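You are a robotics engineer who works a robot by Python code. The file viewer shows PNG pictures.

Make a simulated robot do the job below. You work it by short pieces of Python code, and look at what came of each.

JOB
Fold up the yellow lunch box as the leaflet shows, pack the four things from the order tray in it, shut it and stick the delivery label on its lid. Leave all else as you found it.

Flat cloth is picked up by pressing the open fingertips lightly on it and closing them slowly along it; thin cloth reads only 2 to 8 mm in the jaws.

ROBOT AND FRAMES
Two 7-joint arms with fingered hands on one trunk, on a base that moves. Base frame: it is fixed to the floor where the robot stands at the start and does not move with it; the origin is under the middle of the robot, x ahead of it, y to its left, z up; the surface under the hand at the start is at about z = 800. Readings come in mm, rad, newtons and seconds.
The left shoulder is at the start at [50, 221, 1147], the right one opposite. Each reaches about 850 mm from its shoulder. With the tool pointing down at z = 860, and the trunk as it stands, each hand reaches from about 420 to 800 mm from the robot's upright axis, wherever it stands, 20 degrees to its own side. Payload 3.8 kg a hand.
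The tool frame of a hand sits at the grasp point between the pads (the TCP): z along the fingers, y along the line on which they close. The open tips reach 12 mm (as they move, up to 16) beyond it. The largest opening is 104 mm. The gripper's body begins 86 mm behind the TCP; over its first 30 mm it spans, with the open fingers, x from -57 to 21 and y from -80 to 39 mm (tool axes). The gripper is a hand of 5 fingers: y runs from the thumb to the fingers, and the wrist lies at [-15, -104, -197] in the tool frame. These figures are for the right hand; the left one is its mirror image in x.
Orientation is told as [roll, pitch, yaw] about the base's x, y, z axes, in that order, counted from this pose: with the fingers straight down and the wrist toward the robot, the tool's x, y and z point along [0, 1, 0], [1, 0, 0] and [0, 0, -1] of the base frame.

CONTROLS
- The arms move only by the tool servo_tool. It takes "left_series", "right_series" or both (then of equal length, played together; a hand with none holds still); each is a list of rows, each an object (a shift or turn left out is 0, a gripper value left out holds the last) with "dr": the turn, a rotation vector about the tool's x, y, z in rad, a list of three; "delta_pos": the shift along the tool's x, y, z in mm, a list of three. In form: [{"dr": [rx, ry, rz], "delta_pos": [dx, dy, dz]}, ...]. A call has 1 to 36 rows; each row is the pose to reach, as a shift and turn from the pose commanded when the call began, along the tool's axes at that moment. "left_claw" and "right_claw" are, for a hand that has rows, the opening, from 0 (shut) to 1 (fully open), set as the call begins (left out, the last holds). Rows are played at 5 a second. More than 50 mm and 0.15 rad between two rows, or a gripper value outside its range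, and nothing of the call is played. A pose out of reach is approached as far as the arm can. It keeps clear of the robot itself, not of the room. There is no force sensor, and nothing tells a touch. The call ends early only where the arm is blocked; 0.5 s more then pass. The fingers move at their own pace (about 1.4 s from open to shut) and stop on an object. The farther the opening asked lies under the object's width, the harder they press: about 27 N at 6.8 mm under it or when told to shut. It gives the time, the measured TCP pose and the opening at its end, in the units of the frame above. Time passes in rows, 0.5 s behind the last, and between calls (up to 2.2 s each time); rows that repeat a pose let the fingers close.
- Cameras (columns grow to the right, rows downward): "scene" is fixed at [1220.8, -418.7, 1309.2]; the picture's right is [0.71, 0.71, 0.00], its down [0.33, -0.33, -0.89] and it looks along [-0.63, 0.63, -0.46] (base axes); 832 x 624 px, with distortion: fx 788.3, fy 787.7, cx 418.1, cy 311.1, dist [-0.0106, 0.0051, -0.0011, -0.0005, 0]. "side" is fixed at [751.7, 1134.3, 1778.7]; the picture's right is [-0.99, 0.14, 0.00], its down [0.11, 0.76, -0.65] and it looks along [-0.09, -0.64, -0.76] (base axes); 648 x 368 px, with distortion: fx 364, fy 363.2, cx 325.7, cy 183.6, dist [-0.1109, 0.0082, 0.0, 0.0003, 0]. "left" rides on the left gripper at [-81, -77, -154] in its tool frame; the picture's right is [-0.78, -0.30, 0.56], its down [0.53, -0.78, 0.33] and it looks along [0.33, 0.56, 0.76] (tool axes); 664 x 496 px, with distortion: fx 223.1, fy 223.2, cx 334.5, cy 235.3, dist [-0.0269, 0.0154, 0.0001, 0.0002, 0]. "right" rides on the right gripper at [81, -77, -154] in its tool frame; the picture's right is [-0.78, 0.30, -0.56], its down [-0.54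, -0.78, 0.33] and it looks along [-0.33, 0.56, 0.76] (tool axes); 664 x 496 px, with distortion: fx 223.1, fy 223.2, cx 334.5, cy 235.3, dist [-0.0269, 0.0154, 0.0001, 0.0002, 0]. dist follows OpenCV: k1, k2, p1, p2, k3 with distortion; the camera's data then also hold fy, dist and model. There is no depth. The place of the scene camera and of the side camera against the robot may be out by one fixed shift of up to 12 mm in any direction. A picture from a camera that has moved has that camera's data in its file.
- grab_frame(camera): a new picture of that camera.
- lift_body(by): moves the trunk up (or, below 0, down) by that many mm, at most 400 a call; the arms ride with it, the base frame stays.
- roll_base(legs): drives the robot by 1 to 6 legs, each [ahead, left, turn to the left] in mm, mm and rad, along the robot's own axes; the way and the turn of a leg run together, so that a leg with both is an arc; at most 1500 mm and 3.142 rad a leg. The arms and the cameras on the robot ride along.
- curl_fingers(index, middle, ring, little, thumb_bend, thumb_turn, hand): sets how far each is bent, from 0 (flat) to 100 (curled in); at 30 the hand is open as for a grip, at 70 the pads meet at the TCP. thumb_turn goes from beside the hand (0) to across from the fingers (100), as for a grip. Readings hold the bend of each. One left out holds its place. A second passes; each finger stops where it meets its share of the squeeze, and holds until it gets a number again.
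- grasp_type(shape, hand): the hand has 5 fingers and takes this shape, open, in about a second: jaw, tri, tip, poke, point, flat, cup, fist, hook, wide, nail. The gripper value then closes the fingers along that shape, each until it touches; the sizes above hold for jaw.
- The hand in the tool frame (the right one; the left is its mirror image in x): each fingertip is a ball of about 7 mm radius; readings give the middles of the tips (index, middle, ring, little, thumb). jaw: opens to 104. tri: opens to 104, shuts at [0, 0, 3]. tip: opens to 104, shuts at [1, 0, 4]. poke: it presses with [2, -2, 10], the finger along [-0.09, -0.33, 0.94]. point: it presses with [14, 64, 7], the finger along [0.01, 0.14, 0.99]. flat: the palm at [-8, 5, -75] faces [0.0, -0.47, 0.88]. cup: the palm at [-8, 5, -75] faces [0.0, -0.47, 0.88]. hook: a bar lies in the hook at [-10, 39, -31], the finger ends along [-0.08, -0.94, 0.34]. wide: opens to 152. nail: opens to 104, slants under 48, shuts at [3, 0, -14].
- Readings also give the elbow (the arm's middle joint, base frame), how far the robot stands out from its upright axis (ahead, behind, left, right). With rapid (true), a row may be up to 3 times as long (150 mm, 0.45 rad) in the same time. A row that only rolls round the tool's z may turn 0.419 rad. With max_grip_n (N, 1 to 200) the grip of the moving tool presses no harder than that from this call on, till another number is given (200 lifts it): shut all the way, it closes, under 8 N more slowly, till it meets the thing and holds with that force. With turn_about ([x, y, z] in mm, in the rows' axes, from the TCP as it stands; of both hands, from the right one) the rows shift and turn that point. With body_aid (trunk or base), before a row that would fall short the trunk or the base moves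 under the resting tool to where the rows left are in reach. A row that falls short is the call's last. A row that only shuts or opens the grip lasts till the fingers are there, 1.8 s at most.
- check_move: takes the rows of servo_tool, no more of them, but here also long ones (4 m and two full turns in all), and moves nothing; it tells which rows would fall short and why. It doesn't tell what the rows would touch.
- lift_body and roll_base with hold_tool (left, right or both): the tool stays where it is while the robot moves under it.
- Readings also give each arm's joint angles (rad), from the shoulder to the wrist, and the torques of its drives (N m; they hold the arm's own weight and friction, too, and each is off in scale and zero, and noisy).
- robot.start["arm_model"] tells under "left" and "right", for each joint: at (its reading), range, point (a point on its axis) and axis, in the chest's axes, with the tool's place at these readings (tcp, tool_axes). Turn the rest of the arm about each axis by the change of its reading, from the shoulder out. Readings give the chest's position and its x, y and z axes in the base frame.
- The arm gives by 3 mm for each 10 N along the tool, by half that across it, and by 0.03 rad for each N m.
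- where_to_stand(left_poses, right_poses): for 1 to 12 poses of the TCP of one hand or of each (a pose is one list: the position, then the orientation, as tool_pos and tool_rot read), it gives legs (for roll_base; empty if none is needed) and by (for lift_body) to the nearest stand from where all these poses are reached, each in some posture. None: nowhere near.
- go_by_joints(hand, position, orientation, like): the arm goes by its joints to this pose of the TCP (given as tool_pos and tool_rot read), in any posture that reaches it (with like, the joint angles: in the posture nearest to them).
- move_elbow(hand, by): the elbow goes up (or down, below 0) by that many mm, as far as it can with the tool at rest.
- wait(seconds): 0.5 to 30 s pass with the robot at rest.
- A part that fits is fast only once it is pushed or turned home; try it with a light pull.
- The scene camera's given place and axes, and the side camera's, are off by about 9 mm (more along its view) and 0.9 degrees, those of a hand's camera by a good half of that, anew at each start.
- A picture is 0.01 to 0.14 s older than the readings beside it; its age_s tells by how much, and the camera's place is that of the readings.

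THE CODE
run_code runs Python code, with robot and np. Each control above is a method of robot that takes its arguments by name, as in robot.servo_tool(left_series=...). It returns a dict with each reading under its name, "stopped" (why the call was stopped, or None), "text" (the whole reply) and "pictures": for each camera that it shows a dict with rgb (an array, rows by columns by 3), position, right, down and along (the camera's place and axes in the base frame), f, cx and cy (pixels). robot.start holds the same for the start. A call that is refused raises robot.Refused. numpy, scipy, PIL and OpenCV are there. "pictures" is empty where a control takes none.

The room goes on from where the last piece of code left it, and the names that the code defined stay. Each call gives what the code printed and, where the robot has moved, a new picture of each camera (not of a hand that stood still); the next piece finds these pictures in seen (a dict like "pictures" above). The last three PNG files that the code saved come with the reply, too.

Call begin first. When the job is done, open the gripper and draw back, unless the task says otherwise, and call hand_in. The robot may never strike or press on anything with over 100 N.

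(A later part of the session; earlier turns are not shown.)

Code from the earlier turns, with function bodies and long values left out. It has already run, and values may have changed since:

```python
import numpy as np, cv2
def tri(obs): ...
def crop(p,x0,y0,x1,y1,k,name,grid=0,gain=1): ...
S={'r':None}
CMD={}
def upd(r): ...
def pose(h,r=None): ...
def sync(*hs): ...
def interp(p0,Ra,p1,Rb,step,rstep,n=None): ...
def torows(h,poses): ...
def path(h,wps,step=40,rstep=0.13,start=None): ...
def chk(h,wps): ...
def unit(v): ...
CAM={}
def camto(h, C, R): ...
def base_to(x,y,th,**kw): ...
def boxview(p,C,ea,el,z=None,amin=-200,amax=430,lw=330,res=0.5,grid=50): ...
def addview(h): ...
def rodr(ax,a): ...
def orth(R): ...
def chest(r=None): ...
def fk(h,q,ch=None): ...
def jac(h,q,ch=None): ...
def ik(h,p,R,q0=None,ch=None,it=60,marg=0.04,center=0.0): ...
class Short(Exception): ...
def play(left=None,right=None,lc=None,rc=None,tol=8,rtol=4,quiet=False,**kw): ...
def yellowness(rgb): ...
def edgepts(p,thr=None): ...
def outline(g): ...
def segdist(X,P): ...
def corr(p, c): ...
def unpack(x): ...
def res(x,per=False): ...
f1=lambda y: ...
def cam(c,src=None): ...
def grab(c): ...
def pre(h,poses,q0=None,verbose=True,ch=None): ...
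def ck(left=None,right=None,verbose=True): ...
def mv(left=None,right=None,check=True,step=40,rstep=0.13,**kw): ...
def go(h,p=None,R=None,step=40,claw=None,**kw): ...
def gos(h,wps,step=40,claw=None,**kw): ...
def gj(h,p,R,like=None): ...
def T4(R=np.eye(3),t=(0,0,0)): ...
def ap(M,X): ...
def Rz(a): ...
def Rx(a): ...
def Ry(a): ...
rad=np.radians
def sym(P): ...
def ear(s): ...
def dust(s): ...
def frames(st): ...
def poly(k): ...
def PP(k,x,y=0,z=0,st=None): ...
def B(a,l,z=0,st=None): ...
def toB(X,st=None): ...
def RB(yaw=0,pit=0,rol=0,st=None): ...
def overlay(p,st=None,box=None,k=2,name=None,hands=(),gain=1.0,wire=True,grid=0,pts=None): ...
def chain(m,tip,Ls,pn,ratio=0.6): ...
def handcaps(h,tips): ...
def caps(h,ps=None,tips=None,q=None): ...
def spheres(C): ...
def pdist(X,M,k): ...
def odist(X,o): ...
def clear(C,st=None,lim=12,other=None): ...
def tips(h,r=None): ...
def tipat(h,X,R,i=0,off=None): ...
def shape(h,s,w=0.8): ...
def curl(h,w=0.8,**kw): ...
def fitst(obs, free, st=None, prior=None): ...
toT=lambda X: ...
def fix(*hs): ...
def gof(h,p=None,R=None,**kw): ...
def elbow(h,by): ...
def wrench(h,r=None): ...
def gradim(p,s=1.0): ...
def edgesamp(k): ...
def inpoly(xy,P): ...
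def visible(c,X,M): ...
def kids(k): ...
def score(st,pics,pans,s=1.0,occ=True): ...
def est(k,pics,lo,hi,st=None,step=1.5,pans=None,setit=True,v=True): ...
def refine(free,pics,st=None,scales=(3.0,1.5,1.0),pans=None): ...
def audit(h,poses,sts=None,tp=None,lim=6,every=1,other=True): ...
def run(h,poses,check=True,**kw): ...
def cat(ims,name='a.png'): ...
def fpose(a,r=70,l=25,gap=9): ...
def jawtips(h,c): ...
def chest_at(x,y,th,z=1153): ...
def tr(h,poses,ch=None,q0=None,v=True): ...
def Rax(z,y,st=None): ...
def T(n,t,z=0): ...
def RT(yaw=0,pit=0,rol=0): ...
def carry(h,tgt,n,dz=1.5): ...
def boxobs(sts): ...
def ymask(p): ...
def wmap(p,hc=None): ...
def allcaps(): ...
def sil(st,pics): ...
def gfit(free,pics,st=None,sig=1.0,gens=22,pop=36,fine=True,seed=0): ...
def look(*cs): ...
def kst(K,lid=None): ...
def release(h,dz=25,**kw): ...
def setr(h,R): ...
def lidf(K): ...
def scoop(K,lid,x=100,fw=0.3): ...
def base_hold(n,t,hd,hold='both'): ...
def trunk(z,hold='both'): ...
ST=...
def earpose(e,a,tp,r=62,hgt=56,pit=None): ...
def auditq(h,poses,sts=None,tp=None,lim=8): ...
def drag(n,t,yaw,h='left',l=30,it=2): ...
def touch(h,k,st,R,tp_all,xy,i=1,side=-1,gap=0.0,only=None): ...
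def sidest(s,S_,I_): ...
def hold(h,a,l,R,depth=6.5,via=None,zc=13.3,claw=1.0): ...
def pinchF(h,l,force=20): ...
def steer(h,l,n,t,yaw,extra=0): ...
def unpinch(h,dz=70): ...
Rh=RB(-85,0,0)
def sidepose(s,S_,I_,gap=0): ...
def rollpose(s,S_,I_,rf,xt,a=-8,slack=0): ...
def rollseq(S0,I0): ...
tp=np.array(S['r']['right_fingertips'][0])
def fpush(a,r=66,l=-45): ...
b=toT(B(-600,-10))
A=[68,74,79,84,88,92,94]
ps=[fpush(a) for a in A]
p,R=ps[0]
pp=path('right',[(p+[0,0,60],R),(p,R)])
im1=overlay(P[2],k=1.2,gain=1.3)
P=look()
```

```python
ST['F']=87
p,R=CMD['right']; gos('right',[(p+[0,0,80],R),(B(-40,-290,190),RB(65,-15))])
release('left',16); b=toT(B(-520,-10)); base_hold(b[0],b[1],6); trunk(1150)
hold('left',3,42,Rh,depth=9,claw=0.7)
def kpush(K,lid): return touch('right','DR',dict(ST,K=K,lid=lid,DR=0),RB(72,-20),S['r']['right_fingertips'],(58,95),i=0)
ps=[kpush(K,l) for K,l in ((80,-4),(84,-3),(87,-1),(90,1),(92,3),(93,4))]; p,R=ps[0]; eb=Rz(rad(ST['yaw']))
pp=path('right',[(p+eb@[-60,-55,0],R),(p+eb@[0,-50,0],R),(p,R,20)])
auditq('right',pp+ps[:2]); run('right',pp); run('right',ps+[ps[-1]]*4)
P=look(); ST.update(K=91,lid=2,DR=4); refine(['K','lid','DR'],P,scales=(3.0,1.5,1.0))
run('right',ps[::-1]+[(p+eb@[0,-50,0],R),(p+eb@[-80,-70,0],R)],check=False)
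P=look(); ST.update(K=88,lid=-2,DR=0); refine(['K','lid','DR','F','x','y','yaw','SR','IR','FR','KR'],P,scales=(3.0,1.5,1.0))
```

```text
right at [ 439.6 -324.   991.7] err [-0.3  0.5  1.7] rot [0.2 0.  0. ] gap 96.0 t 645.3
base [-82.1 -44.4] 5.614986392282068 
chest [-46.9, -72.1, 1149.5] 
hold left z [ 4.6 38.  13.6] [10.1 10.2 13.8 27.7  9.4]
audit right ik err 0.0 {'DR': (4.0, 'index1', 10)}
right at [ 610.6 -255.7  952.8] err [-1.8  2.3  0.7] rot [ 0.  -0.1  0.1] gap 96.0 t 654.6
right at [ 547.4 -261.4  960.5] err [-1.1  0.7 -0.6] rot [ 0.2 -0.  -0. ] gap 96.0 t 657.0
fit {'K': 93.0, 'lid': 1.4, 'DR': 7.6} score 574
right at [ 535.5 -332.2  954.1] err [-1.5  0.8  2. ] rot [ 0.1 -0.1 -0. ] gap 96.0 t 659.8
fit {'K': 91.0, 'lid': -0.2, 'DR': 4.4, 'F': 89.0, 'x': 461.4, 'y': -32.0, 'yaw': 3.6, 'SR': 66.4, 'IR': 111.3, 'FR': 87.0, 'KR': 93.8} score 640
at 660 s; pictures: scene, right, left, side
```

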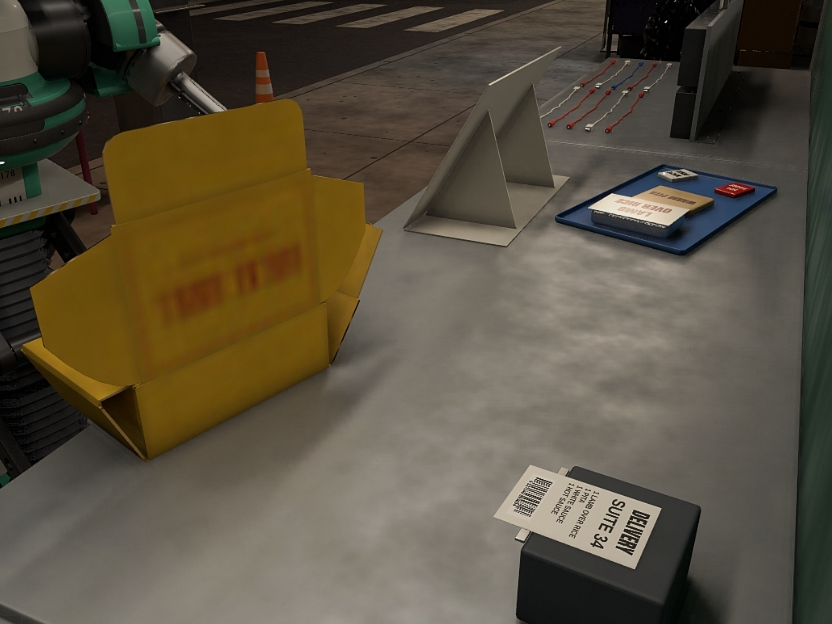

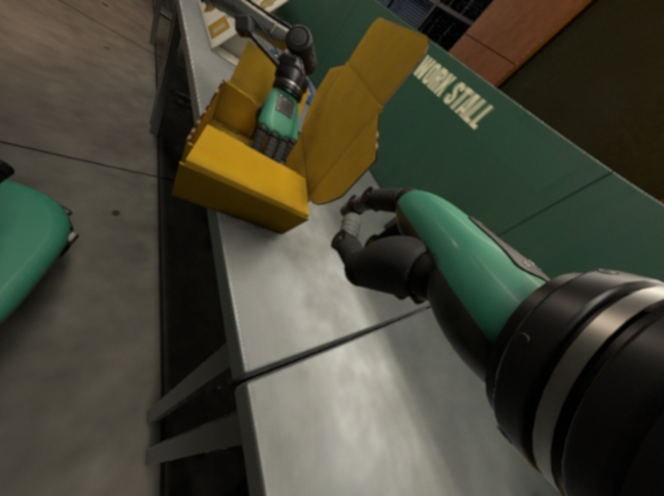

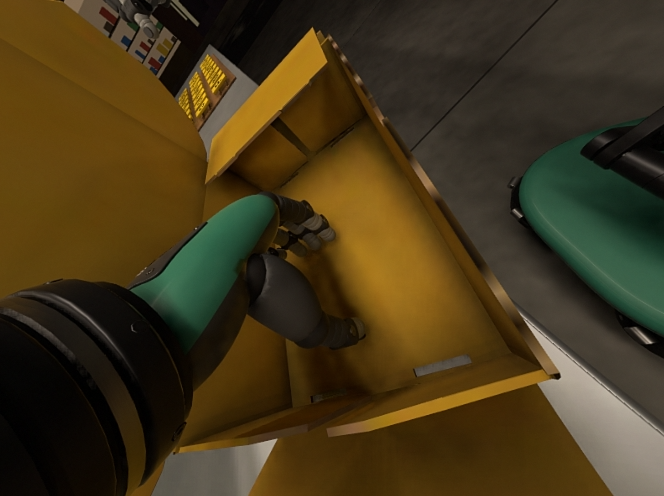

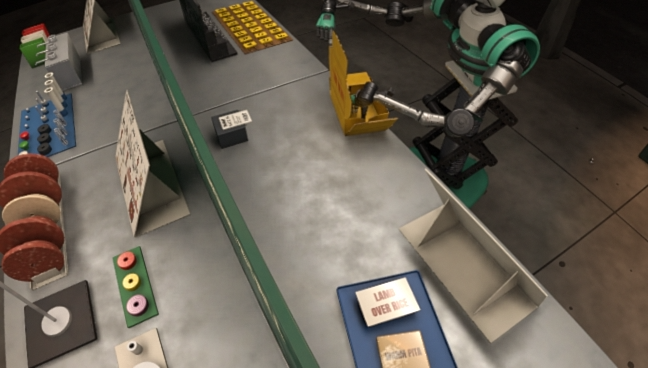

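```python
shape('right','jaw',0.8); ST.update(K=90.3,F=87.5,DR=2)
sq=[(ST['SR'],ST['IR'],62,60),(78,112,62,60),(90,114,62,58),(91,124,62,52),(91,136,61,46),(91,148,59,42),(91,158,57,40),(91,168,55,38),(90.5,178,53,38)]
(p,R),c=rollpose('R',*sq[0]); pp=path('right',[(p-R[:,2]*80,R),(p,R,20)]); auditq('right',pp,tp=jawtips('right',0.85))
run('right',pp,rc=0.85); fix('right')
play(right=[CMD['right']]*3,rc=c+0.03,quiet=True)
for q in sq[1:7]:
    ps,c=rollpose('R',*q); r=mv(right=[ps],step=5,rstep=0.05,rc=c,check=False,tol=10); print(q,round(c,2),S['r']['right_fingertips'][1],S['r']['right_fingertips'][4],r['right_joint torques'])
P=look(); ST.update(SR=90,IR=156); refine(['SR','IR','F','K'],P,scales=(3.0,1.5,1.0))
cat([overlay(P[2],k=3.0,box=[170,0,420,240],wire=False,gain=1.5),overlay(P[3],k=3,box=[190,130,450,380],wire=False,gain=1.5)])
```

```text
audit right ik err 0.0 {'IR': (7.0, 'middle3', 7)}
right at [ 459.7 -163.2  878.3] err [-2.1  0.   0.1] rot [-0.3  0.   0.1] gap 88.0 t 664.5
right at [ 462.8 -162.8  878.7] err [1.  0.4 0.5] rot [ 0.2 -0.5 -0.1] gap 88.0 t 664.9
right at [ 462.4 -146.6  876.6] err [ 1.6  1.1 -0.3] rot [ 0.3 -0.3 -0.1] gap 63.7 t 667.8
(78, 112, 62, 60) 0.61 [-11.4, 38.1, 4.6] [0.3, -41.8, 3.6] [13.28, 3.55, 6.48, 5.0, 1.33, 0.51, -0.12]
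right at [ 460.9 -132.8  871.6] err [ 1.1 -0.3  1. ] rot [ 0.2 -0.5 -0.1] gap 61.4 t 669.2
(90, 114, 62, 58) 0.61 [-11.4, 38.1, 4.6] [0.2, -39.9, 3.0] [13.99, 1.89, 6.43, 4.68, 1.07, 0.55, -0.05]
right at [ 460.8 -136.5  864.4] err [ 1.  -3.4  2.5] rot [ 0.  -0.2 -0.2] gap 51.0 t 670.1
(91, 124, 62, 52) 0.56 [-10.8, 34.1, 3.8] [-0.9, -32.8, 3.0] [12.27, -1.03, 3.97, 4.53, 1.16, 0.97, -0.04]
right at [ 460.4 -138.7  854.4] err [ 0.3 -2.   1. ] rot [ 0.2 -0.4 -0.1] gap 46.8 t 671.0
(91, 136, 61, 46) 0.49 [-11.2, 32.2, 3.5] [0.1, -31.1, 2.8] [13.28, 0.97, 5.67, 4.27, 1.22, 0.72, -0.12]
right at [ 461.1 -144.   850.1] err [ 0.7 -2.6  2.7] rot [ 0.4 -0.2 -0.3] gap 33.4 t 672.0
(91, 148, 59, 42) 0.39 [-11.6, 22.7, 3.2] [0.0, -18.7, 1.1] [12.48, -1.12, 4.57, 4.67, 1.42, 1.15, -0.02]
right at [ 461.7 -148.2  844.4] err [ 1.1 -2.3  0.3] rot [-0.1 -0.2 -0.3] gap 28.9 t 673.0
(91, 158, 57, 40) 0.3 [-11.1, 20.2, 2.2] [0.6, -16.6, 0.2] [14.12, 0.5, 6.21, 4.94, 1.36, 0.88, 0.01]
fit {'SR': 91.6, 'IR': 148.8, 'F': 89.5, 'K': 91.2} score 525
at 673 s; pictures: scene, right, side, a.png
```

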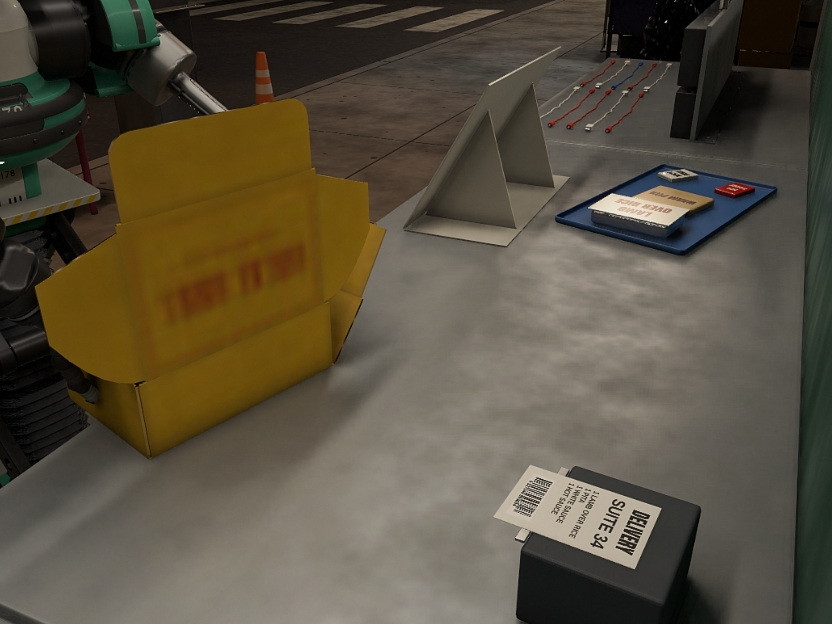

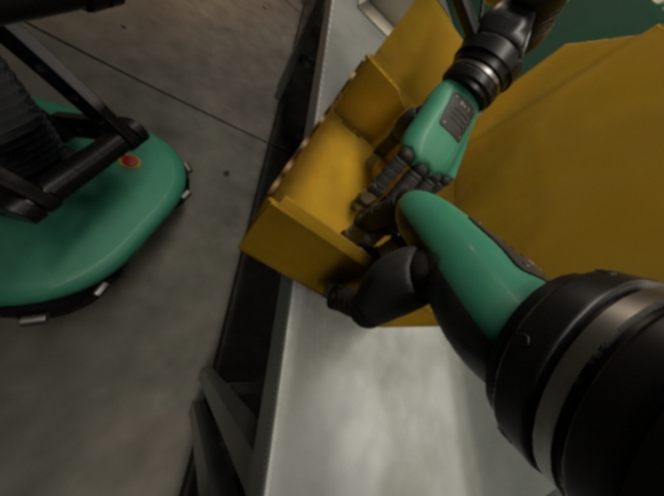

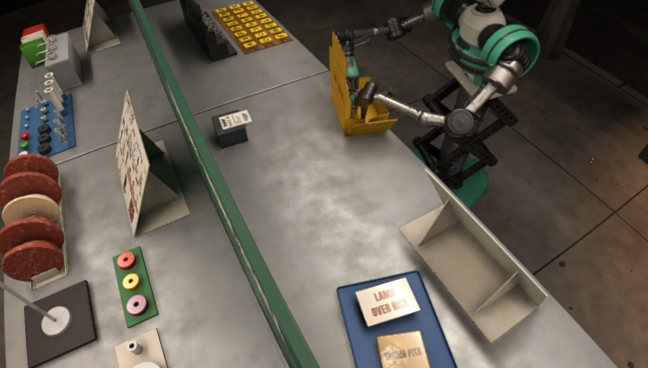

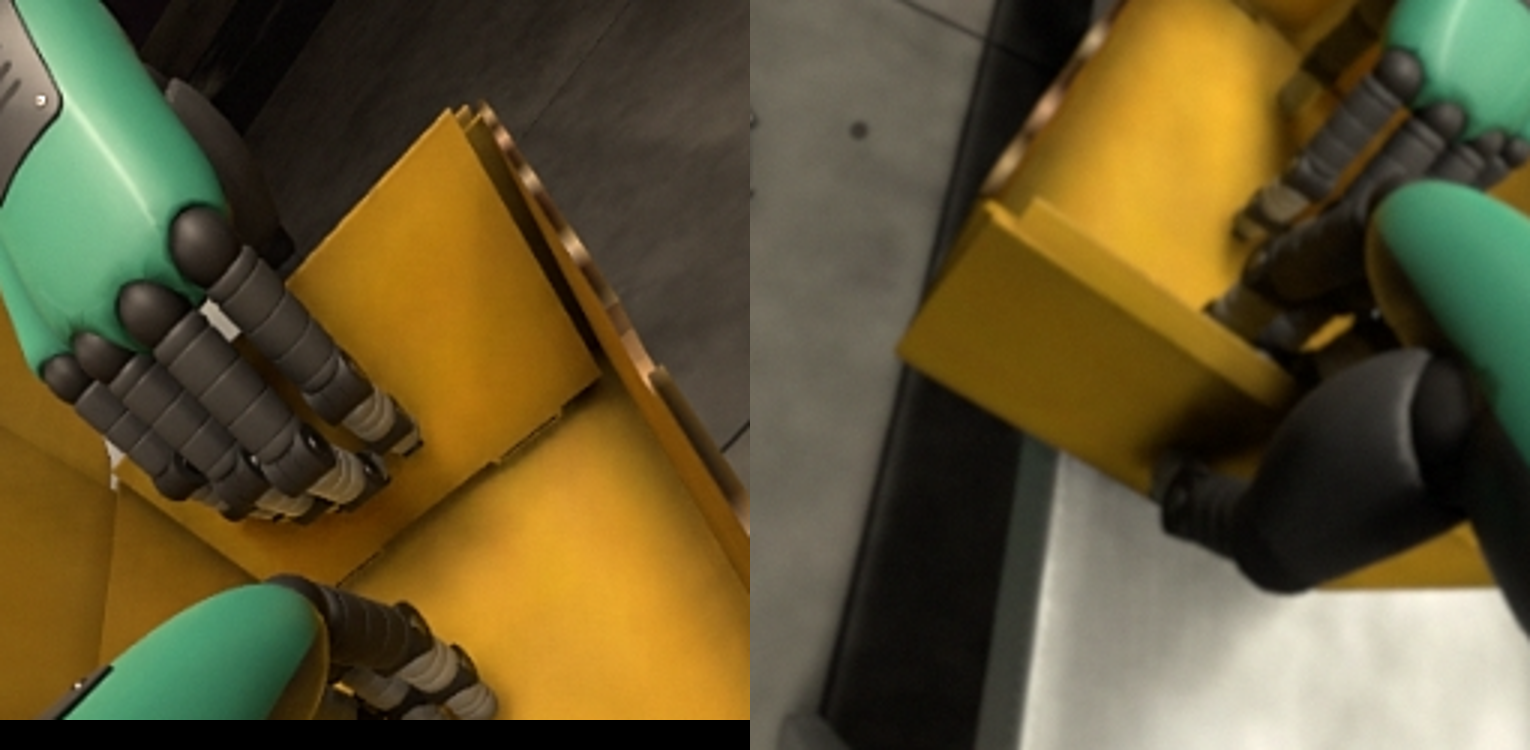

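```python
ST.update(SR=90,IR=162); refine(['x','y','yaw','SR','IR'],P,scales=(3.0,1.5,1.0)); print(toB(tips('right')))
for q in sq[7:]:
    ps,c=rollpose('R',*q); r=mv(right=[ps],step=3,rstep=0.05,rc=c,check=False,tol=10); print(q,round(c,2),S['r']['right_fingertips'][1],S['r']['right_fingertips'][4],r['right_joint torques'])
r=play(right=[CMD['right']]*6,rc=0,tol=14); print(r['right_fingertips'],toB(tips('right')))
P=look()
cat([overlay(P[2],k=3.0,box=[170,0,420,240],wire=False,gain=1.5),overlay(P[3],k=3,box=[190,130,450,380],wire=False,gain=1.5)])
```

```text
fit {'x': 460.9, 'y': -29.5, 'yaw': 3.5, 'SR': 89.6, 'IR': 151.2} score 556
[[ -12.7 -102.4   41.4]
 [   4.7  -98.4   42. ]
 [  20.5  -99.8   43.8]
 [  36.6  -97.3   56.5]
 [  -7.1 -135.1   44.4]]
right at [ 460.9 -150.   844. ] err [ 0.8 -2.   2.3] rot [ 0.  -0.3 -0.4] gap 18.3 t 674.0
(91, 168, 55, 38) 0.21 [-11.0, 14.6, 1.6] [-0.5, -11.8, 1.2] [12.84, -2.63, 4.33, 5.37, 1.85, 1.18, 0.03]
right at [ 460.1 -153.6  842.2] err [-0.3 -0.7  1.1] rot [ 0.3 -0.2 -0.3] gap 14.4 t 675.1
(90.5, 178, 53, 38) 0.11 [-10.7, 10.8, 0.3] [-0.3, -8.7, 1.5] [13.32, -0.9, 5.75, 3.84, 1.24, 0.84, -0.06]
right at [ 461.4 -153.3  842.6] err [ 1.  -0.4  1.5] rot [ 0.4 -0.1 -0.3] gap 9.3 t 676.8
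[[6.7, 8.4, 3.0], [-10.7, 8.4, 2.1], [-26.9, 9.2, 0.0], [-42.2, 9.9, -12.0], [-0.3, -8.7, 1.5]] [[ -13.7 -115.4   38.9]
 [   3.7 -115.4   39.9]
 [  19.9 -114.6   42. ]
 [  35.2 -113.    53.9]
 [  -6.8 -132.4   41.8]]
at 677 s; pictures: scene, right, left, side, a.png
```

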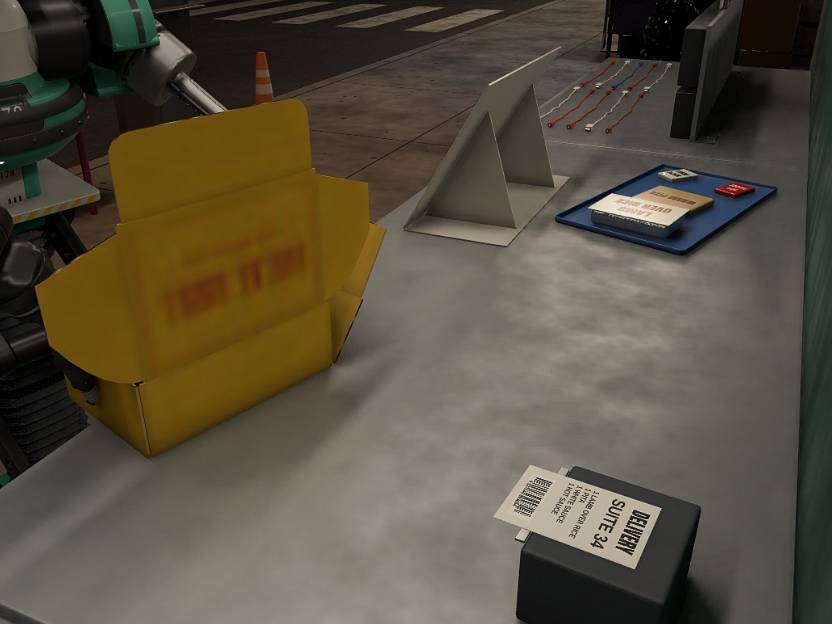

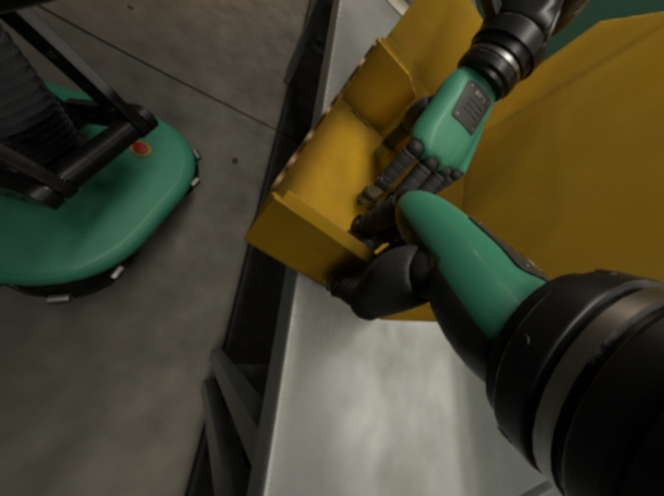

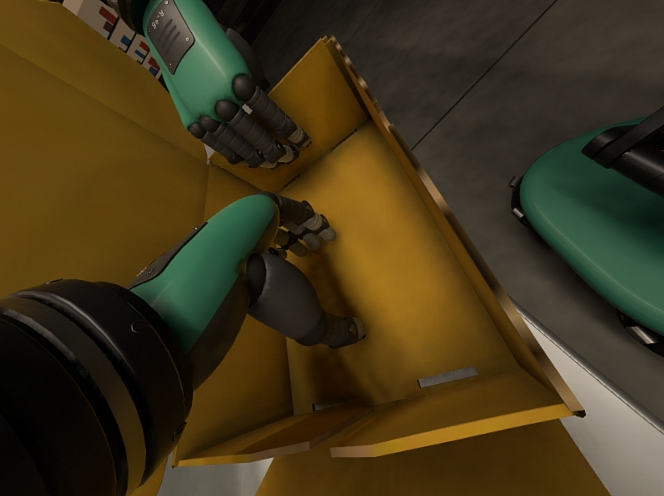

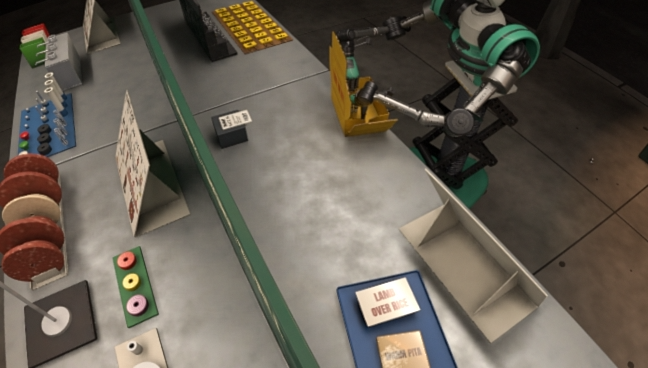

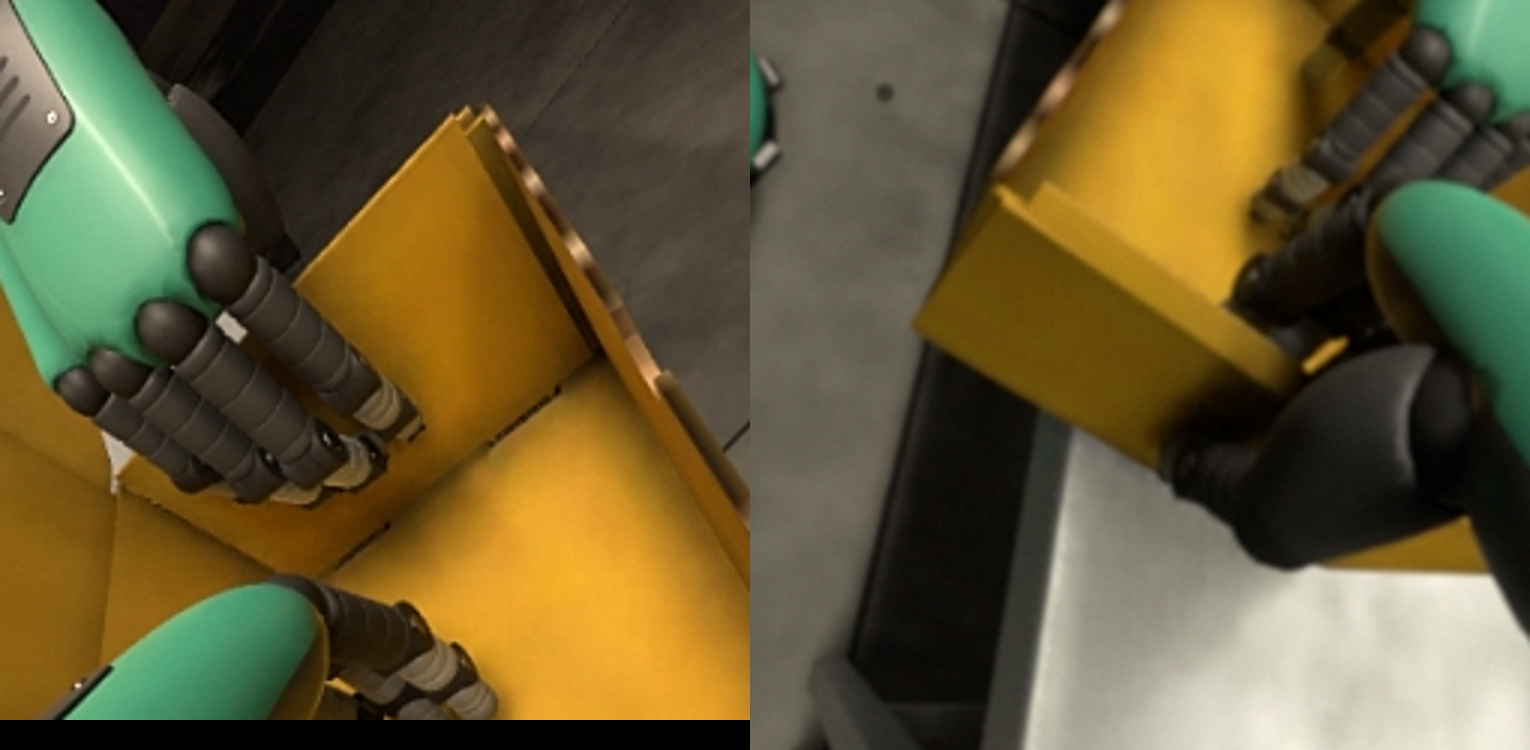

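```python
p,R=CMD['right']
play(right=[(p,R)]*4,rc=0.2,tol=14); P=look('left'); im0=overlay(P[0],k=2.2,box=[170,0,420,240],wire=False,gain=1.5)
play(right=[(p,R)]*4,rc=0.5,tol=14,quiet=True)
gos('right',[(p+[0,0,85],R)],step=15,check=False); eb=Rz(rad(ST['yaw']))
gos('right',[(p+eb@[-20,-90,130],RB(70,0))],step=25)
P=look(); ST.update(SR=90,IR=178); refine(['x','y','yaw','SR','IR','F','K','lid','FL','KL'],P,scales=(1.5,1.0))
cat([im0,overlay(P[2],k=2.2,box=[170,0,420,240],wire=False,gain=1.5),overlay(P[2],k=2.2,box=[170,0,420,240],wire=True,gain=1.5)])
```

```text
right at [ 462.3 -152.7  842.3] err [1.9 0.2 1.2] rot [ 0.4 -0.1 -0.2] gap 24.0 t 678.4
right at [ 461.2 -152.2  926.8] err [0.8 0.7 0.7] rot [ 0.4 -0.1 -0.3] gap 52.3 t 681.5
right at [ 447.3 -245.   969.5] err [ 1.3 -1.1 -1.6] rot [ 0.2 -0.2 -0.1] gap 52.3 t 683.1
fit {'x': 461.9, 'y': -29.0, 'yaw': 3.4, 'SR': 83.6, 'IR': 179.2, 'F': 92.3, 'K': 90.8, 'lid': -0.4, 'FL': 84.5, 'KL': 87.4} score 607
at 683 s; pictures: scene, right, side, a.png
```

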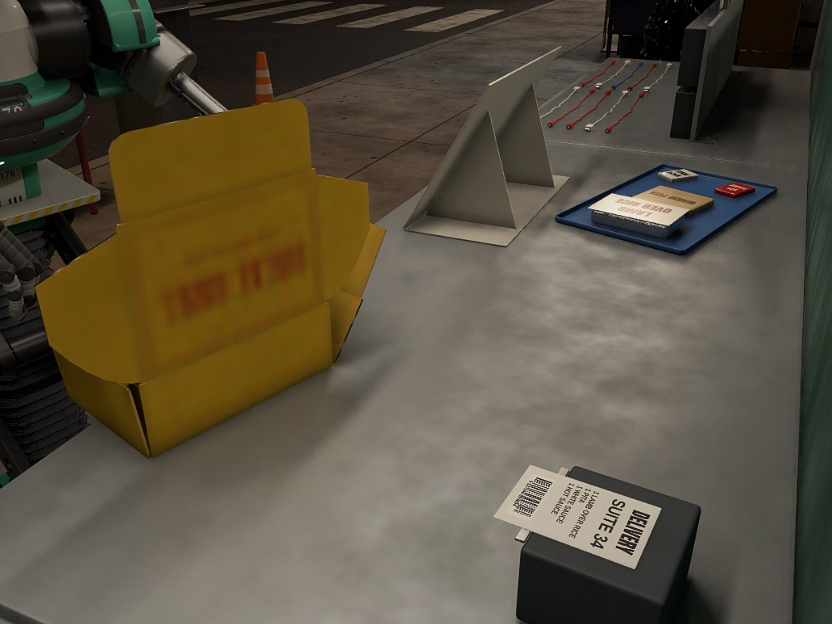

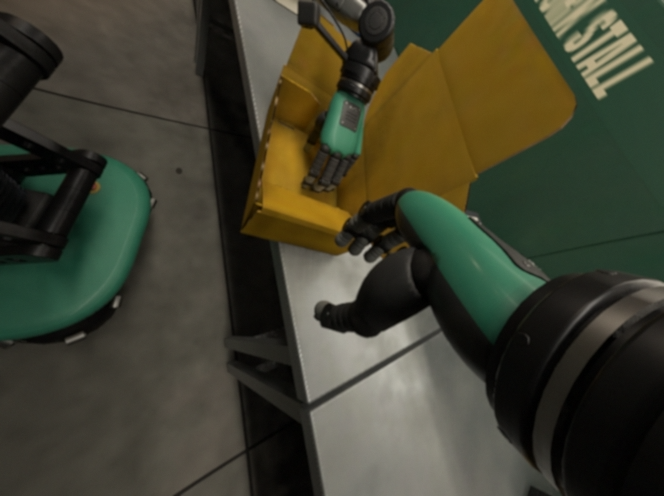

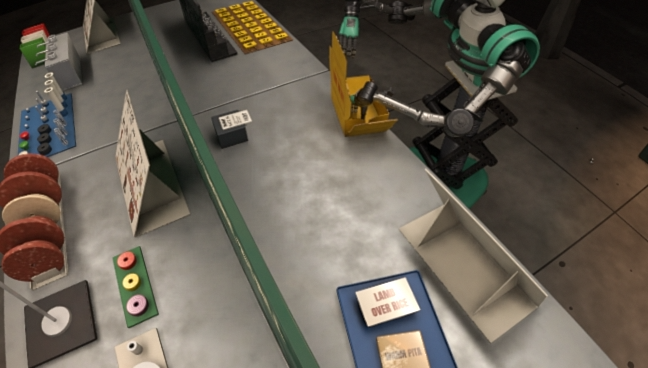

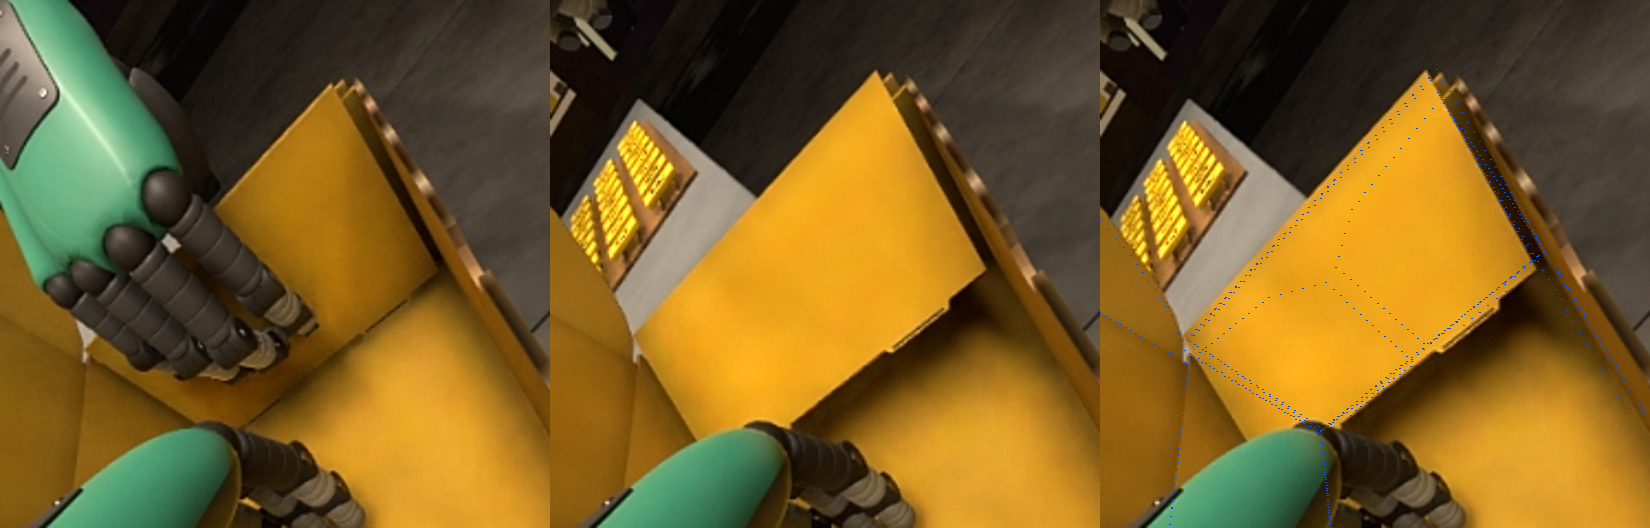

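```python
ST.update(SR=83,IR=140,F=88,K=90); refine(['SR','IR'],P,scales=(3.0,1.5,1.0))
sq=[(ST['SR'],ST['IR'],61,48),(90,146,61,44),(90.5,156,60,38),(90.5,168,60,32),(90,180,60,30)]
(p,R),c=rollpose('R',*sq[0]); pp=path('right',[(p-R[:,2]*75,R),(p,R,20)]); auditq('right',pp,tp=jawtips('right',0.7))
run('right',pp,rc=0.7); fix('right')
for q in sq:
    ps,c=rollpose('R',*q); r=mv(right=[ps],step=4,rstep=0.05,rc=c,check=False,tol=10,quiet=True)
r=play(right=[CMD['right']]*6,rc=0,tol=14); print(r['right_fingertips'],toB(tips('right')))
release('left',25); 
def lookat(h,C,X,up=(0,0,1),roll=0):
    # tool pose that puts the camera at C looking at X
    a=unit(np.asarray(X)-C); rt=unit(np.cross(a,up)); dn=np.cross(a,rt); Rc=rodr(a,rad(roll))@np.array([rt,dn,a]).T
    R=orth(Rc@CAM[h][1]); return np.asarray(C)-R@CAM[h][0],R
print(toB(pose('left')[0]))
P=look('left'); cat([overlay(P[0],k=4,box=[230,20,420,220],wire=False,gain=1.6)])
```

```text
fit {'SR': 84.6, 'IR': 130.4} score 590
audit right ik err 0.0 {'IR': (7.2, 'middle3', 7), 'other': (30.6, 'ring3', 'middle1', 7)}
right at [ 460.7 -138.8  858.6] err [ 0.4 -0.4 -0.8] rot [ 0.2  0.  -0.1] gap 71.5 t 685.3
right at [ 461.4 -136.6  859.2] err [ 1.1  1.8 -0.2] rot [ 0.3  0.  -0.1] gap 71.5 t 686.0
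right at [ 461.3 -150.7  837.8] err [0.1 3.  4.4] rot [ 0.3  0.1 -0.1] gap 9.5 t 693.9
[[2.9, 10.1, 2.5], [-10.9, 11.3, 3.4], [-26.8, 10.8, -0.3], [-41.4, 10.2, -12.1], [0.6, -7.6, 1.5]] [[ -10.6 -111.5   34.8]
 [   3.2 -110.4   33.8]
 [  19.1 -110.7   37.5]
 [  33.7 -110.7   49.3]
 [  -8.3 -129.1   36.7]]
[ 2.8 37.4 27.5]
at 695 s; pictures: scene, right, left, side, a.png
```

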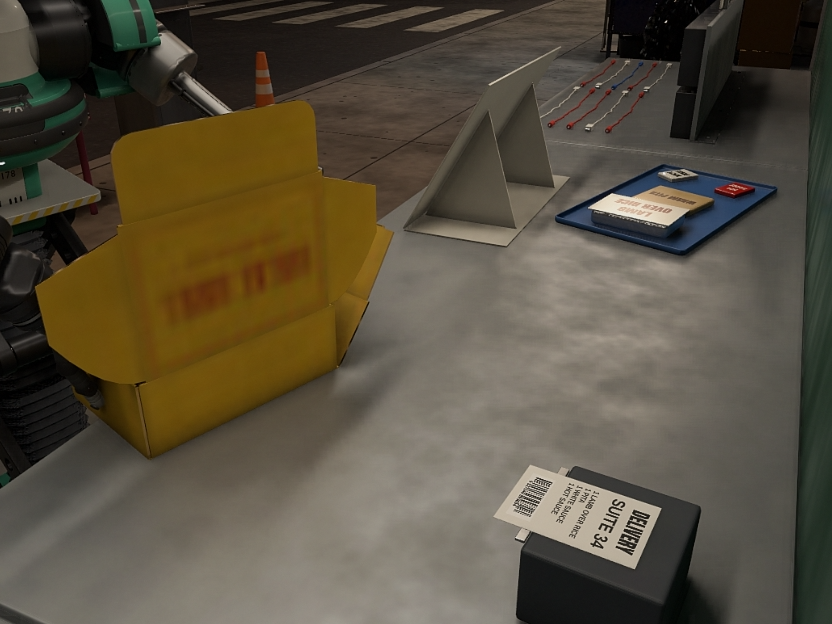

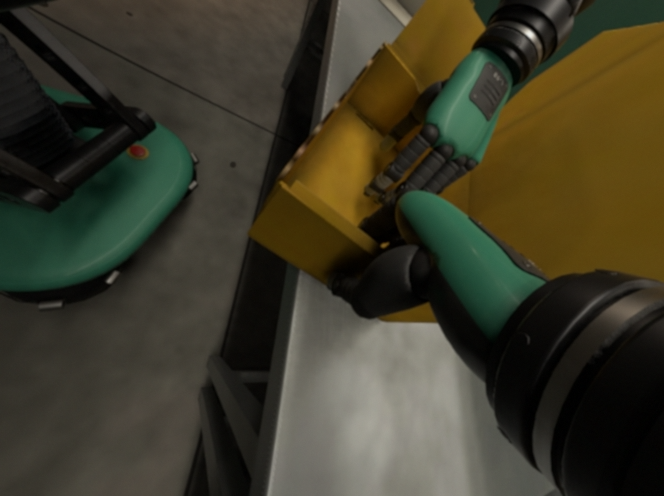

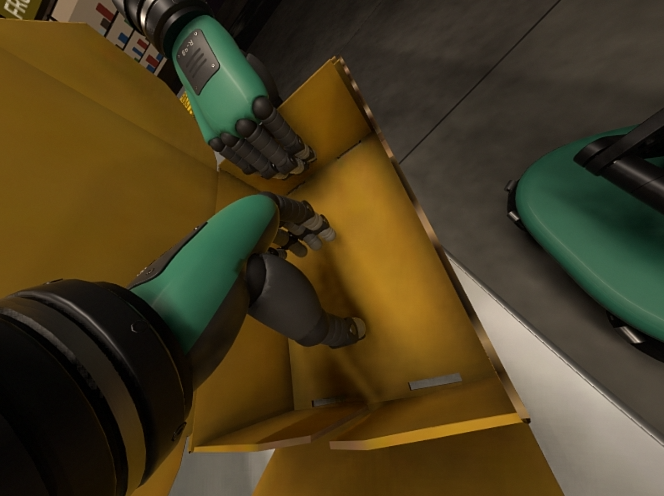

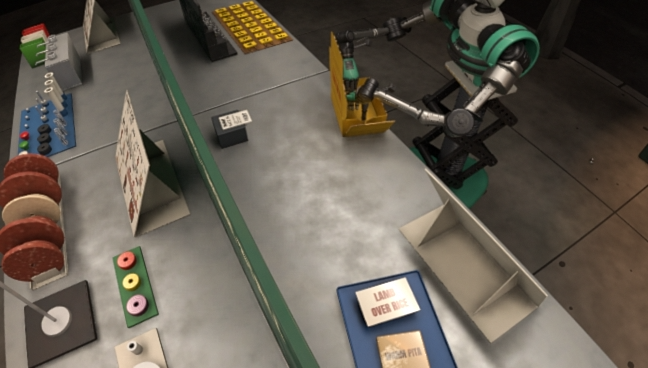

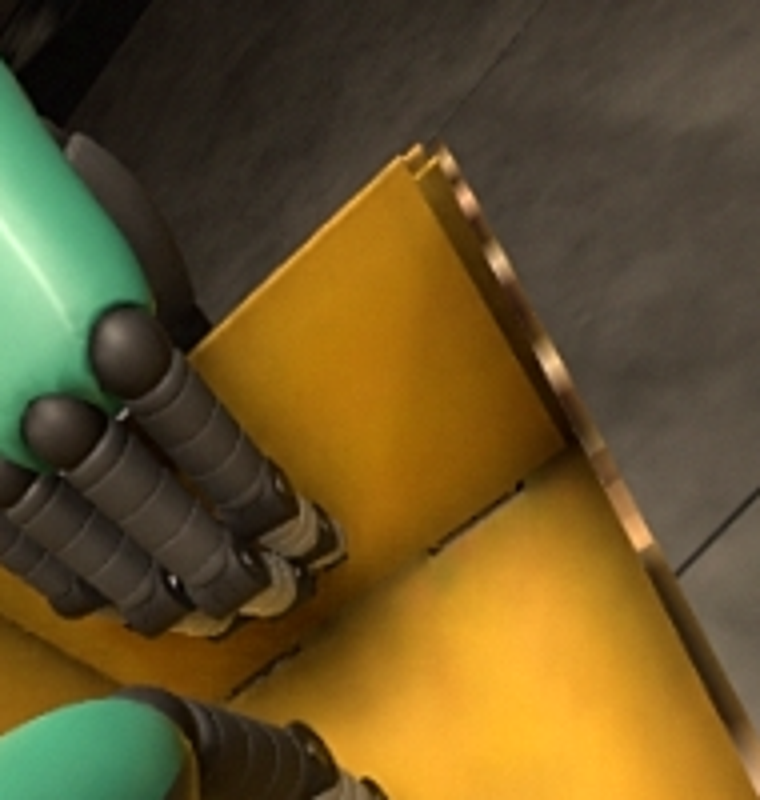

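```python
p,R=CMD['right']
play(right=[(p+[0,0,-3],R)]*4,tol=14); print(S['r']['right_fingertips'])
P=look('left'); im0=overlay(P[0],k=4,box=[250,20,420,220],wire=False,gain=1.6)
play(right=[(p+[0,0,-1],R)]*4,rc=0.22,tol=14); print(S['r']['right_fingertips'])
P=look('left'); cat([im0,overlay(P[0],k=4,box=[250,20,420,220],wire=False,gain=1.6)])
```

```text
right at [ 463.2 -151.3  835.9] err [2.  2.4 5.5] rot [ 0.3 -0.  -0.1] gap 10.0 t 695.6
[[2.5, 10.1, 3.2], [-10.6, 10.2, 2.2], [-27.6, 9.9, -1.7], [-42.8, 8.5, -12.1], [-1.2, -7.9, 1.2]]
right at [ 461.9 -152.9  833.8] err [0.7 0.8 1.4] rot [ 0.   0.  -0.2] gap 23.8 t 697.6
[[6.0, 19.3, 3.6], [-11.0, 18.5, 4.6], [-27.7, 18.5, 0.1], [-42.3, 21.8, -12.2], [-0.2, -20.8, 3.0]]
at 698 s; pictures: scene, right, side, a.png
```

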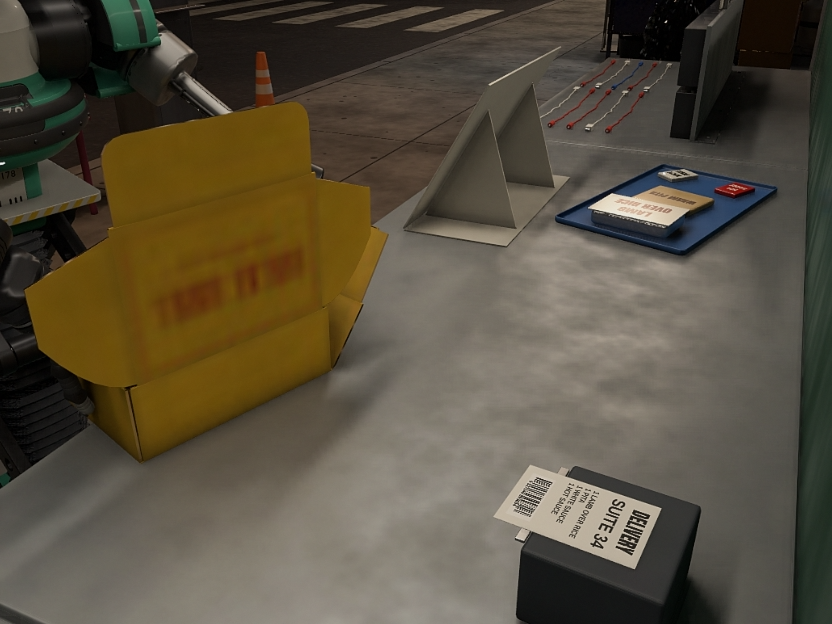

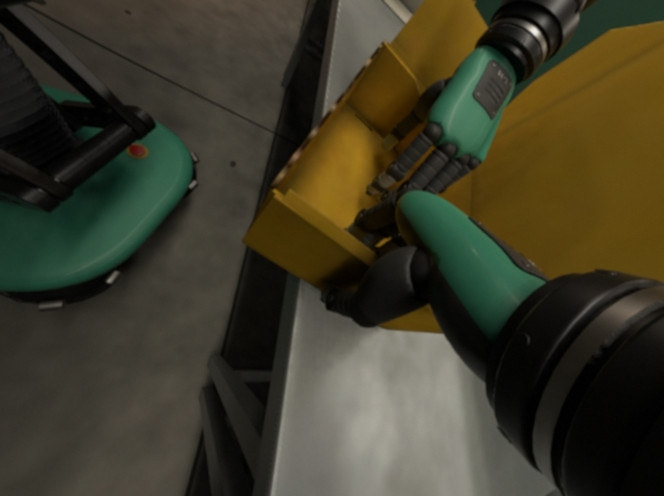

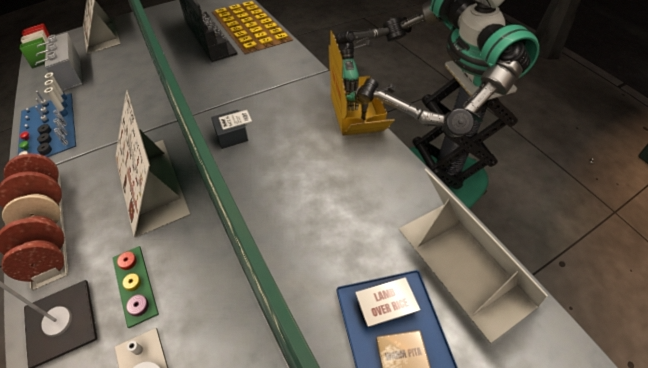

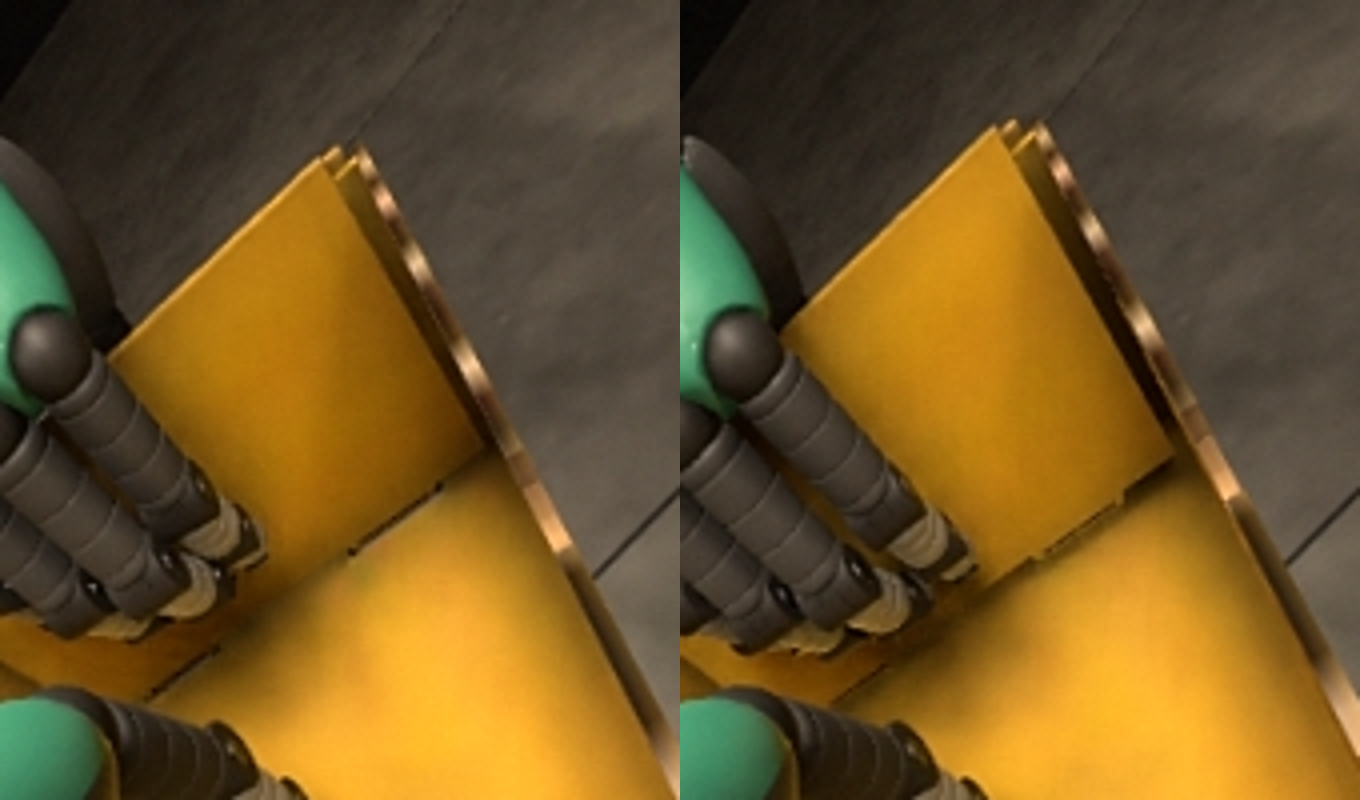

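```python
p,R=CMD['right']; play(right=[(p+[0,0,3],R)]*5,rc=0,tol=14)
P=look(); ST.update(SR=90,IR=180); refine(['x','y','yaw','SL','IL'],P,scales=(3.0,1.5,1.0))
tab=PP('IL',87,44); print(toB(tab))
gos('left',[(B(0,38,130),None)],step=25)
out=[]
for k,(a,l,z) in enumerate([(45,235,125),(40,330,110)]):
    pass
# camera sits at tool (-81,-77,-154); keep the hand inside the box's air and bring the camera over the tab
Rl=RB(-85,-10); C=tab+Rz(rad(ST['yaw']))@[-5,25,62]; pt=C-Rl@CAM['left'][0]; print(toB(pt))
pp=path('left',[(pt+[0,0,60],Rl),(pt,Rl)]); auditq('left',pp,lim=15)
```

```text
right at [ 462.2 -151.4  836.2] err [1.  2.3 0.8] rot [ 0.1  0.1 -0.1] gap 11.5 t 699.1
fit {'x': 469.4, 'y': -25.0, 'yaw': 1.4, 'SL': 49.4, 'IL': 5.4} score 438
[-44.  238.9 144.2]
left at [470.5  13.2 929.7] err [ 2.   0.2 -0.3] rot [-0.   0.1 -0. ] gap 72.8 t 700.5
[ 42.4 168.   67.4]
audit left ik err 0.0 {'lid': (-1.4, 'little2', 2), 'DL': (-11.4, 'palm', 5), 'IL': (-15.6, 'thumb1', 5), 'K': (-1.4, 'little3', 5), 'KL': (-7.9, 'ring3', 5)}
at 701 s; pictures: scene, right, left, side
```

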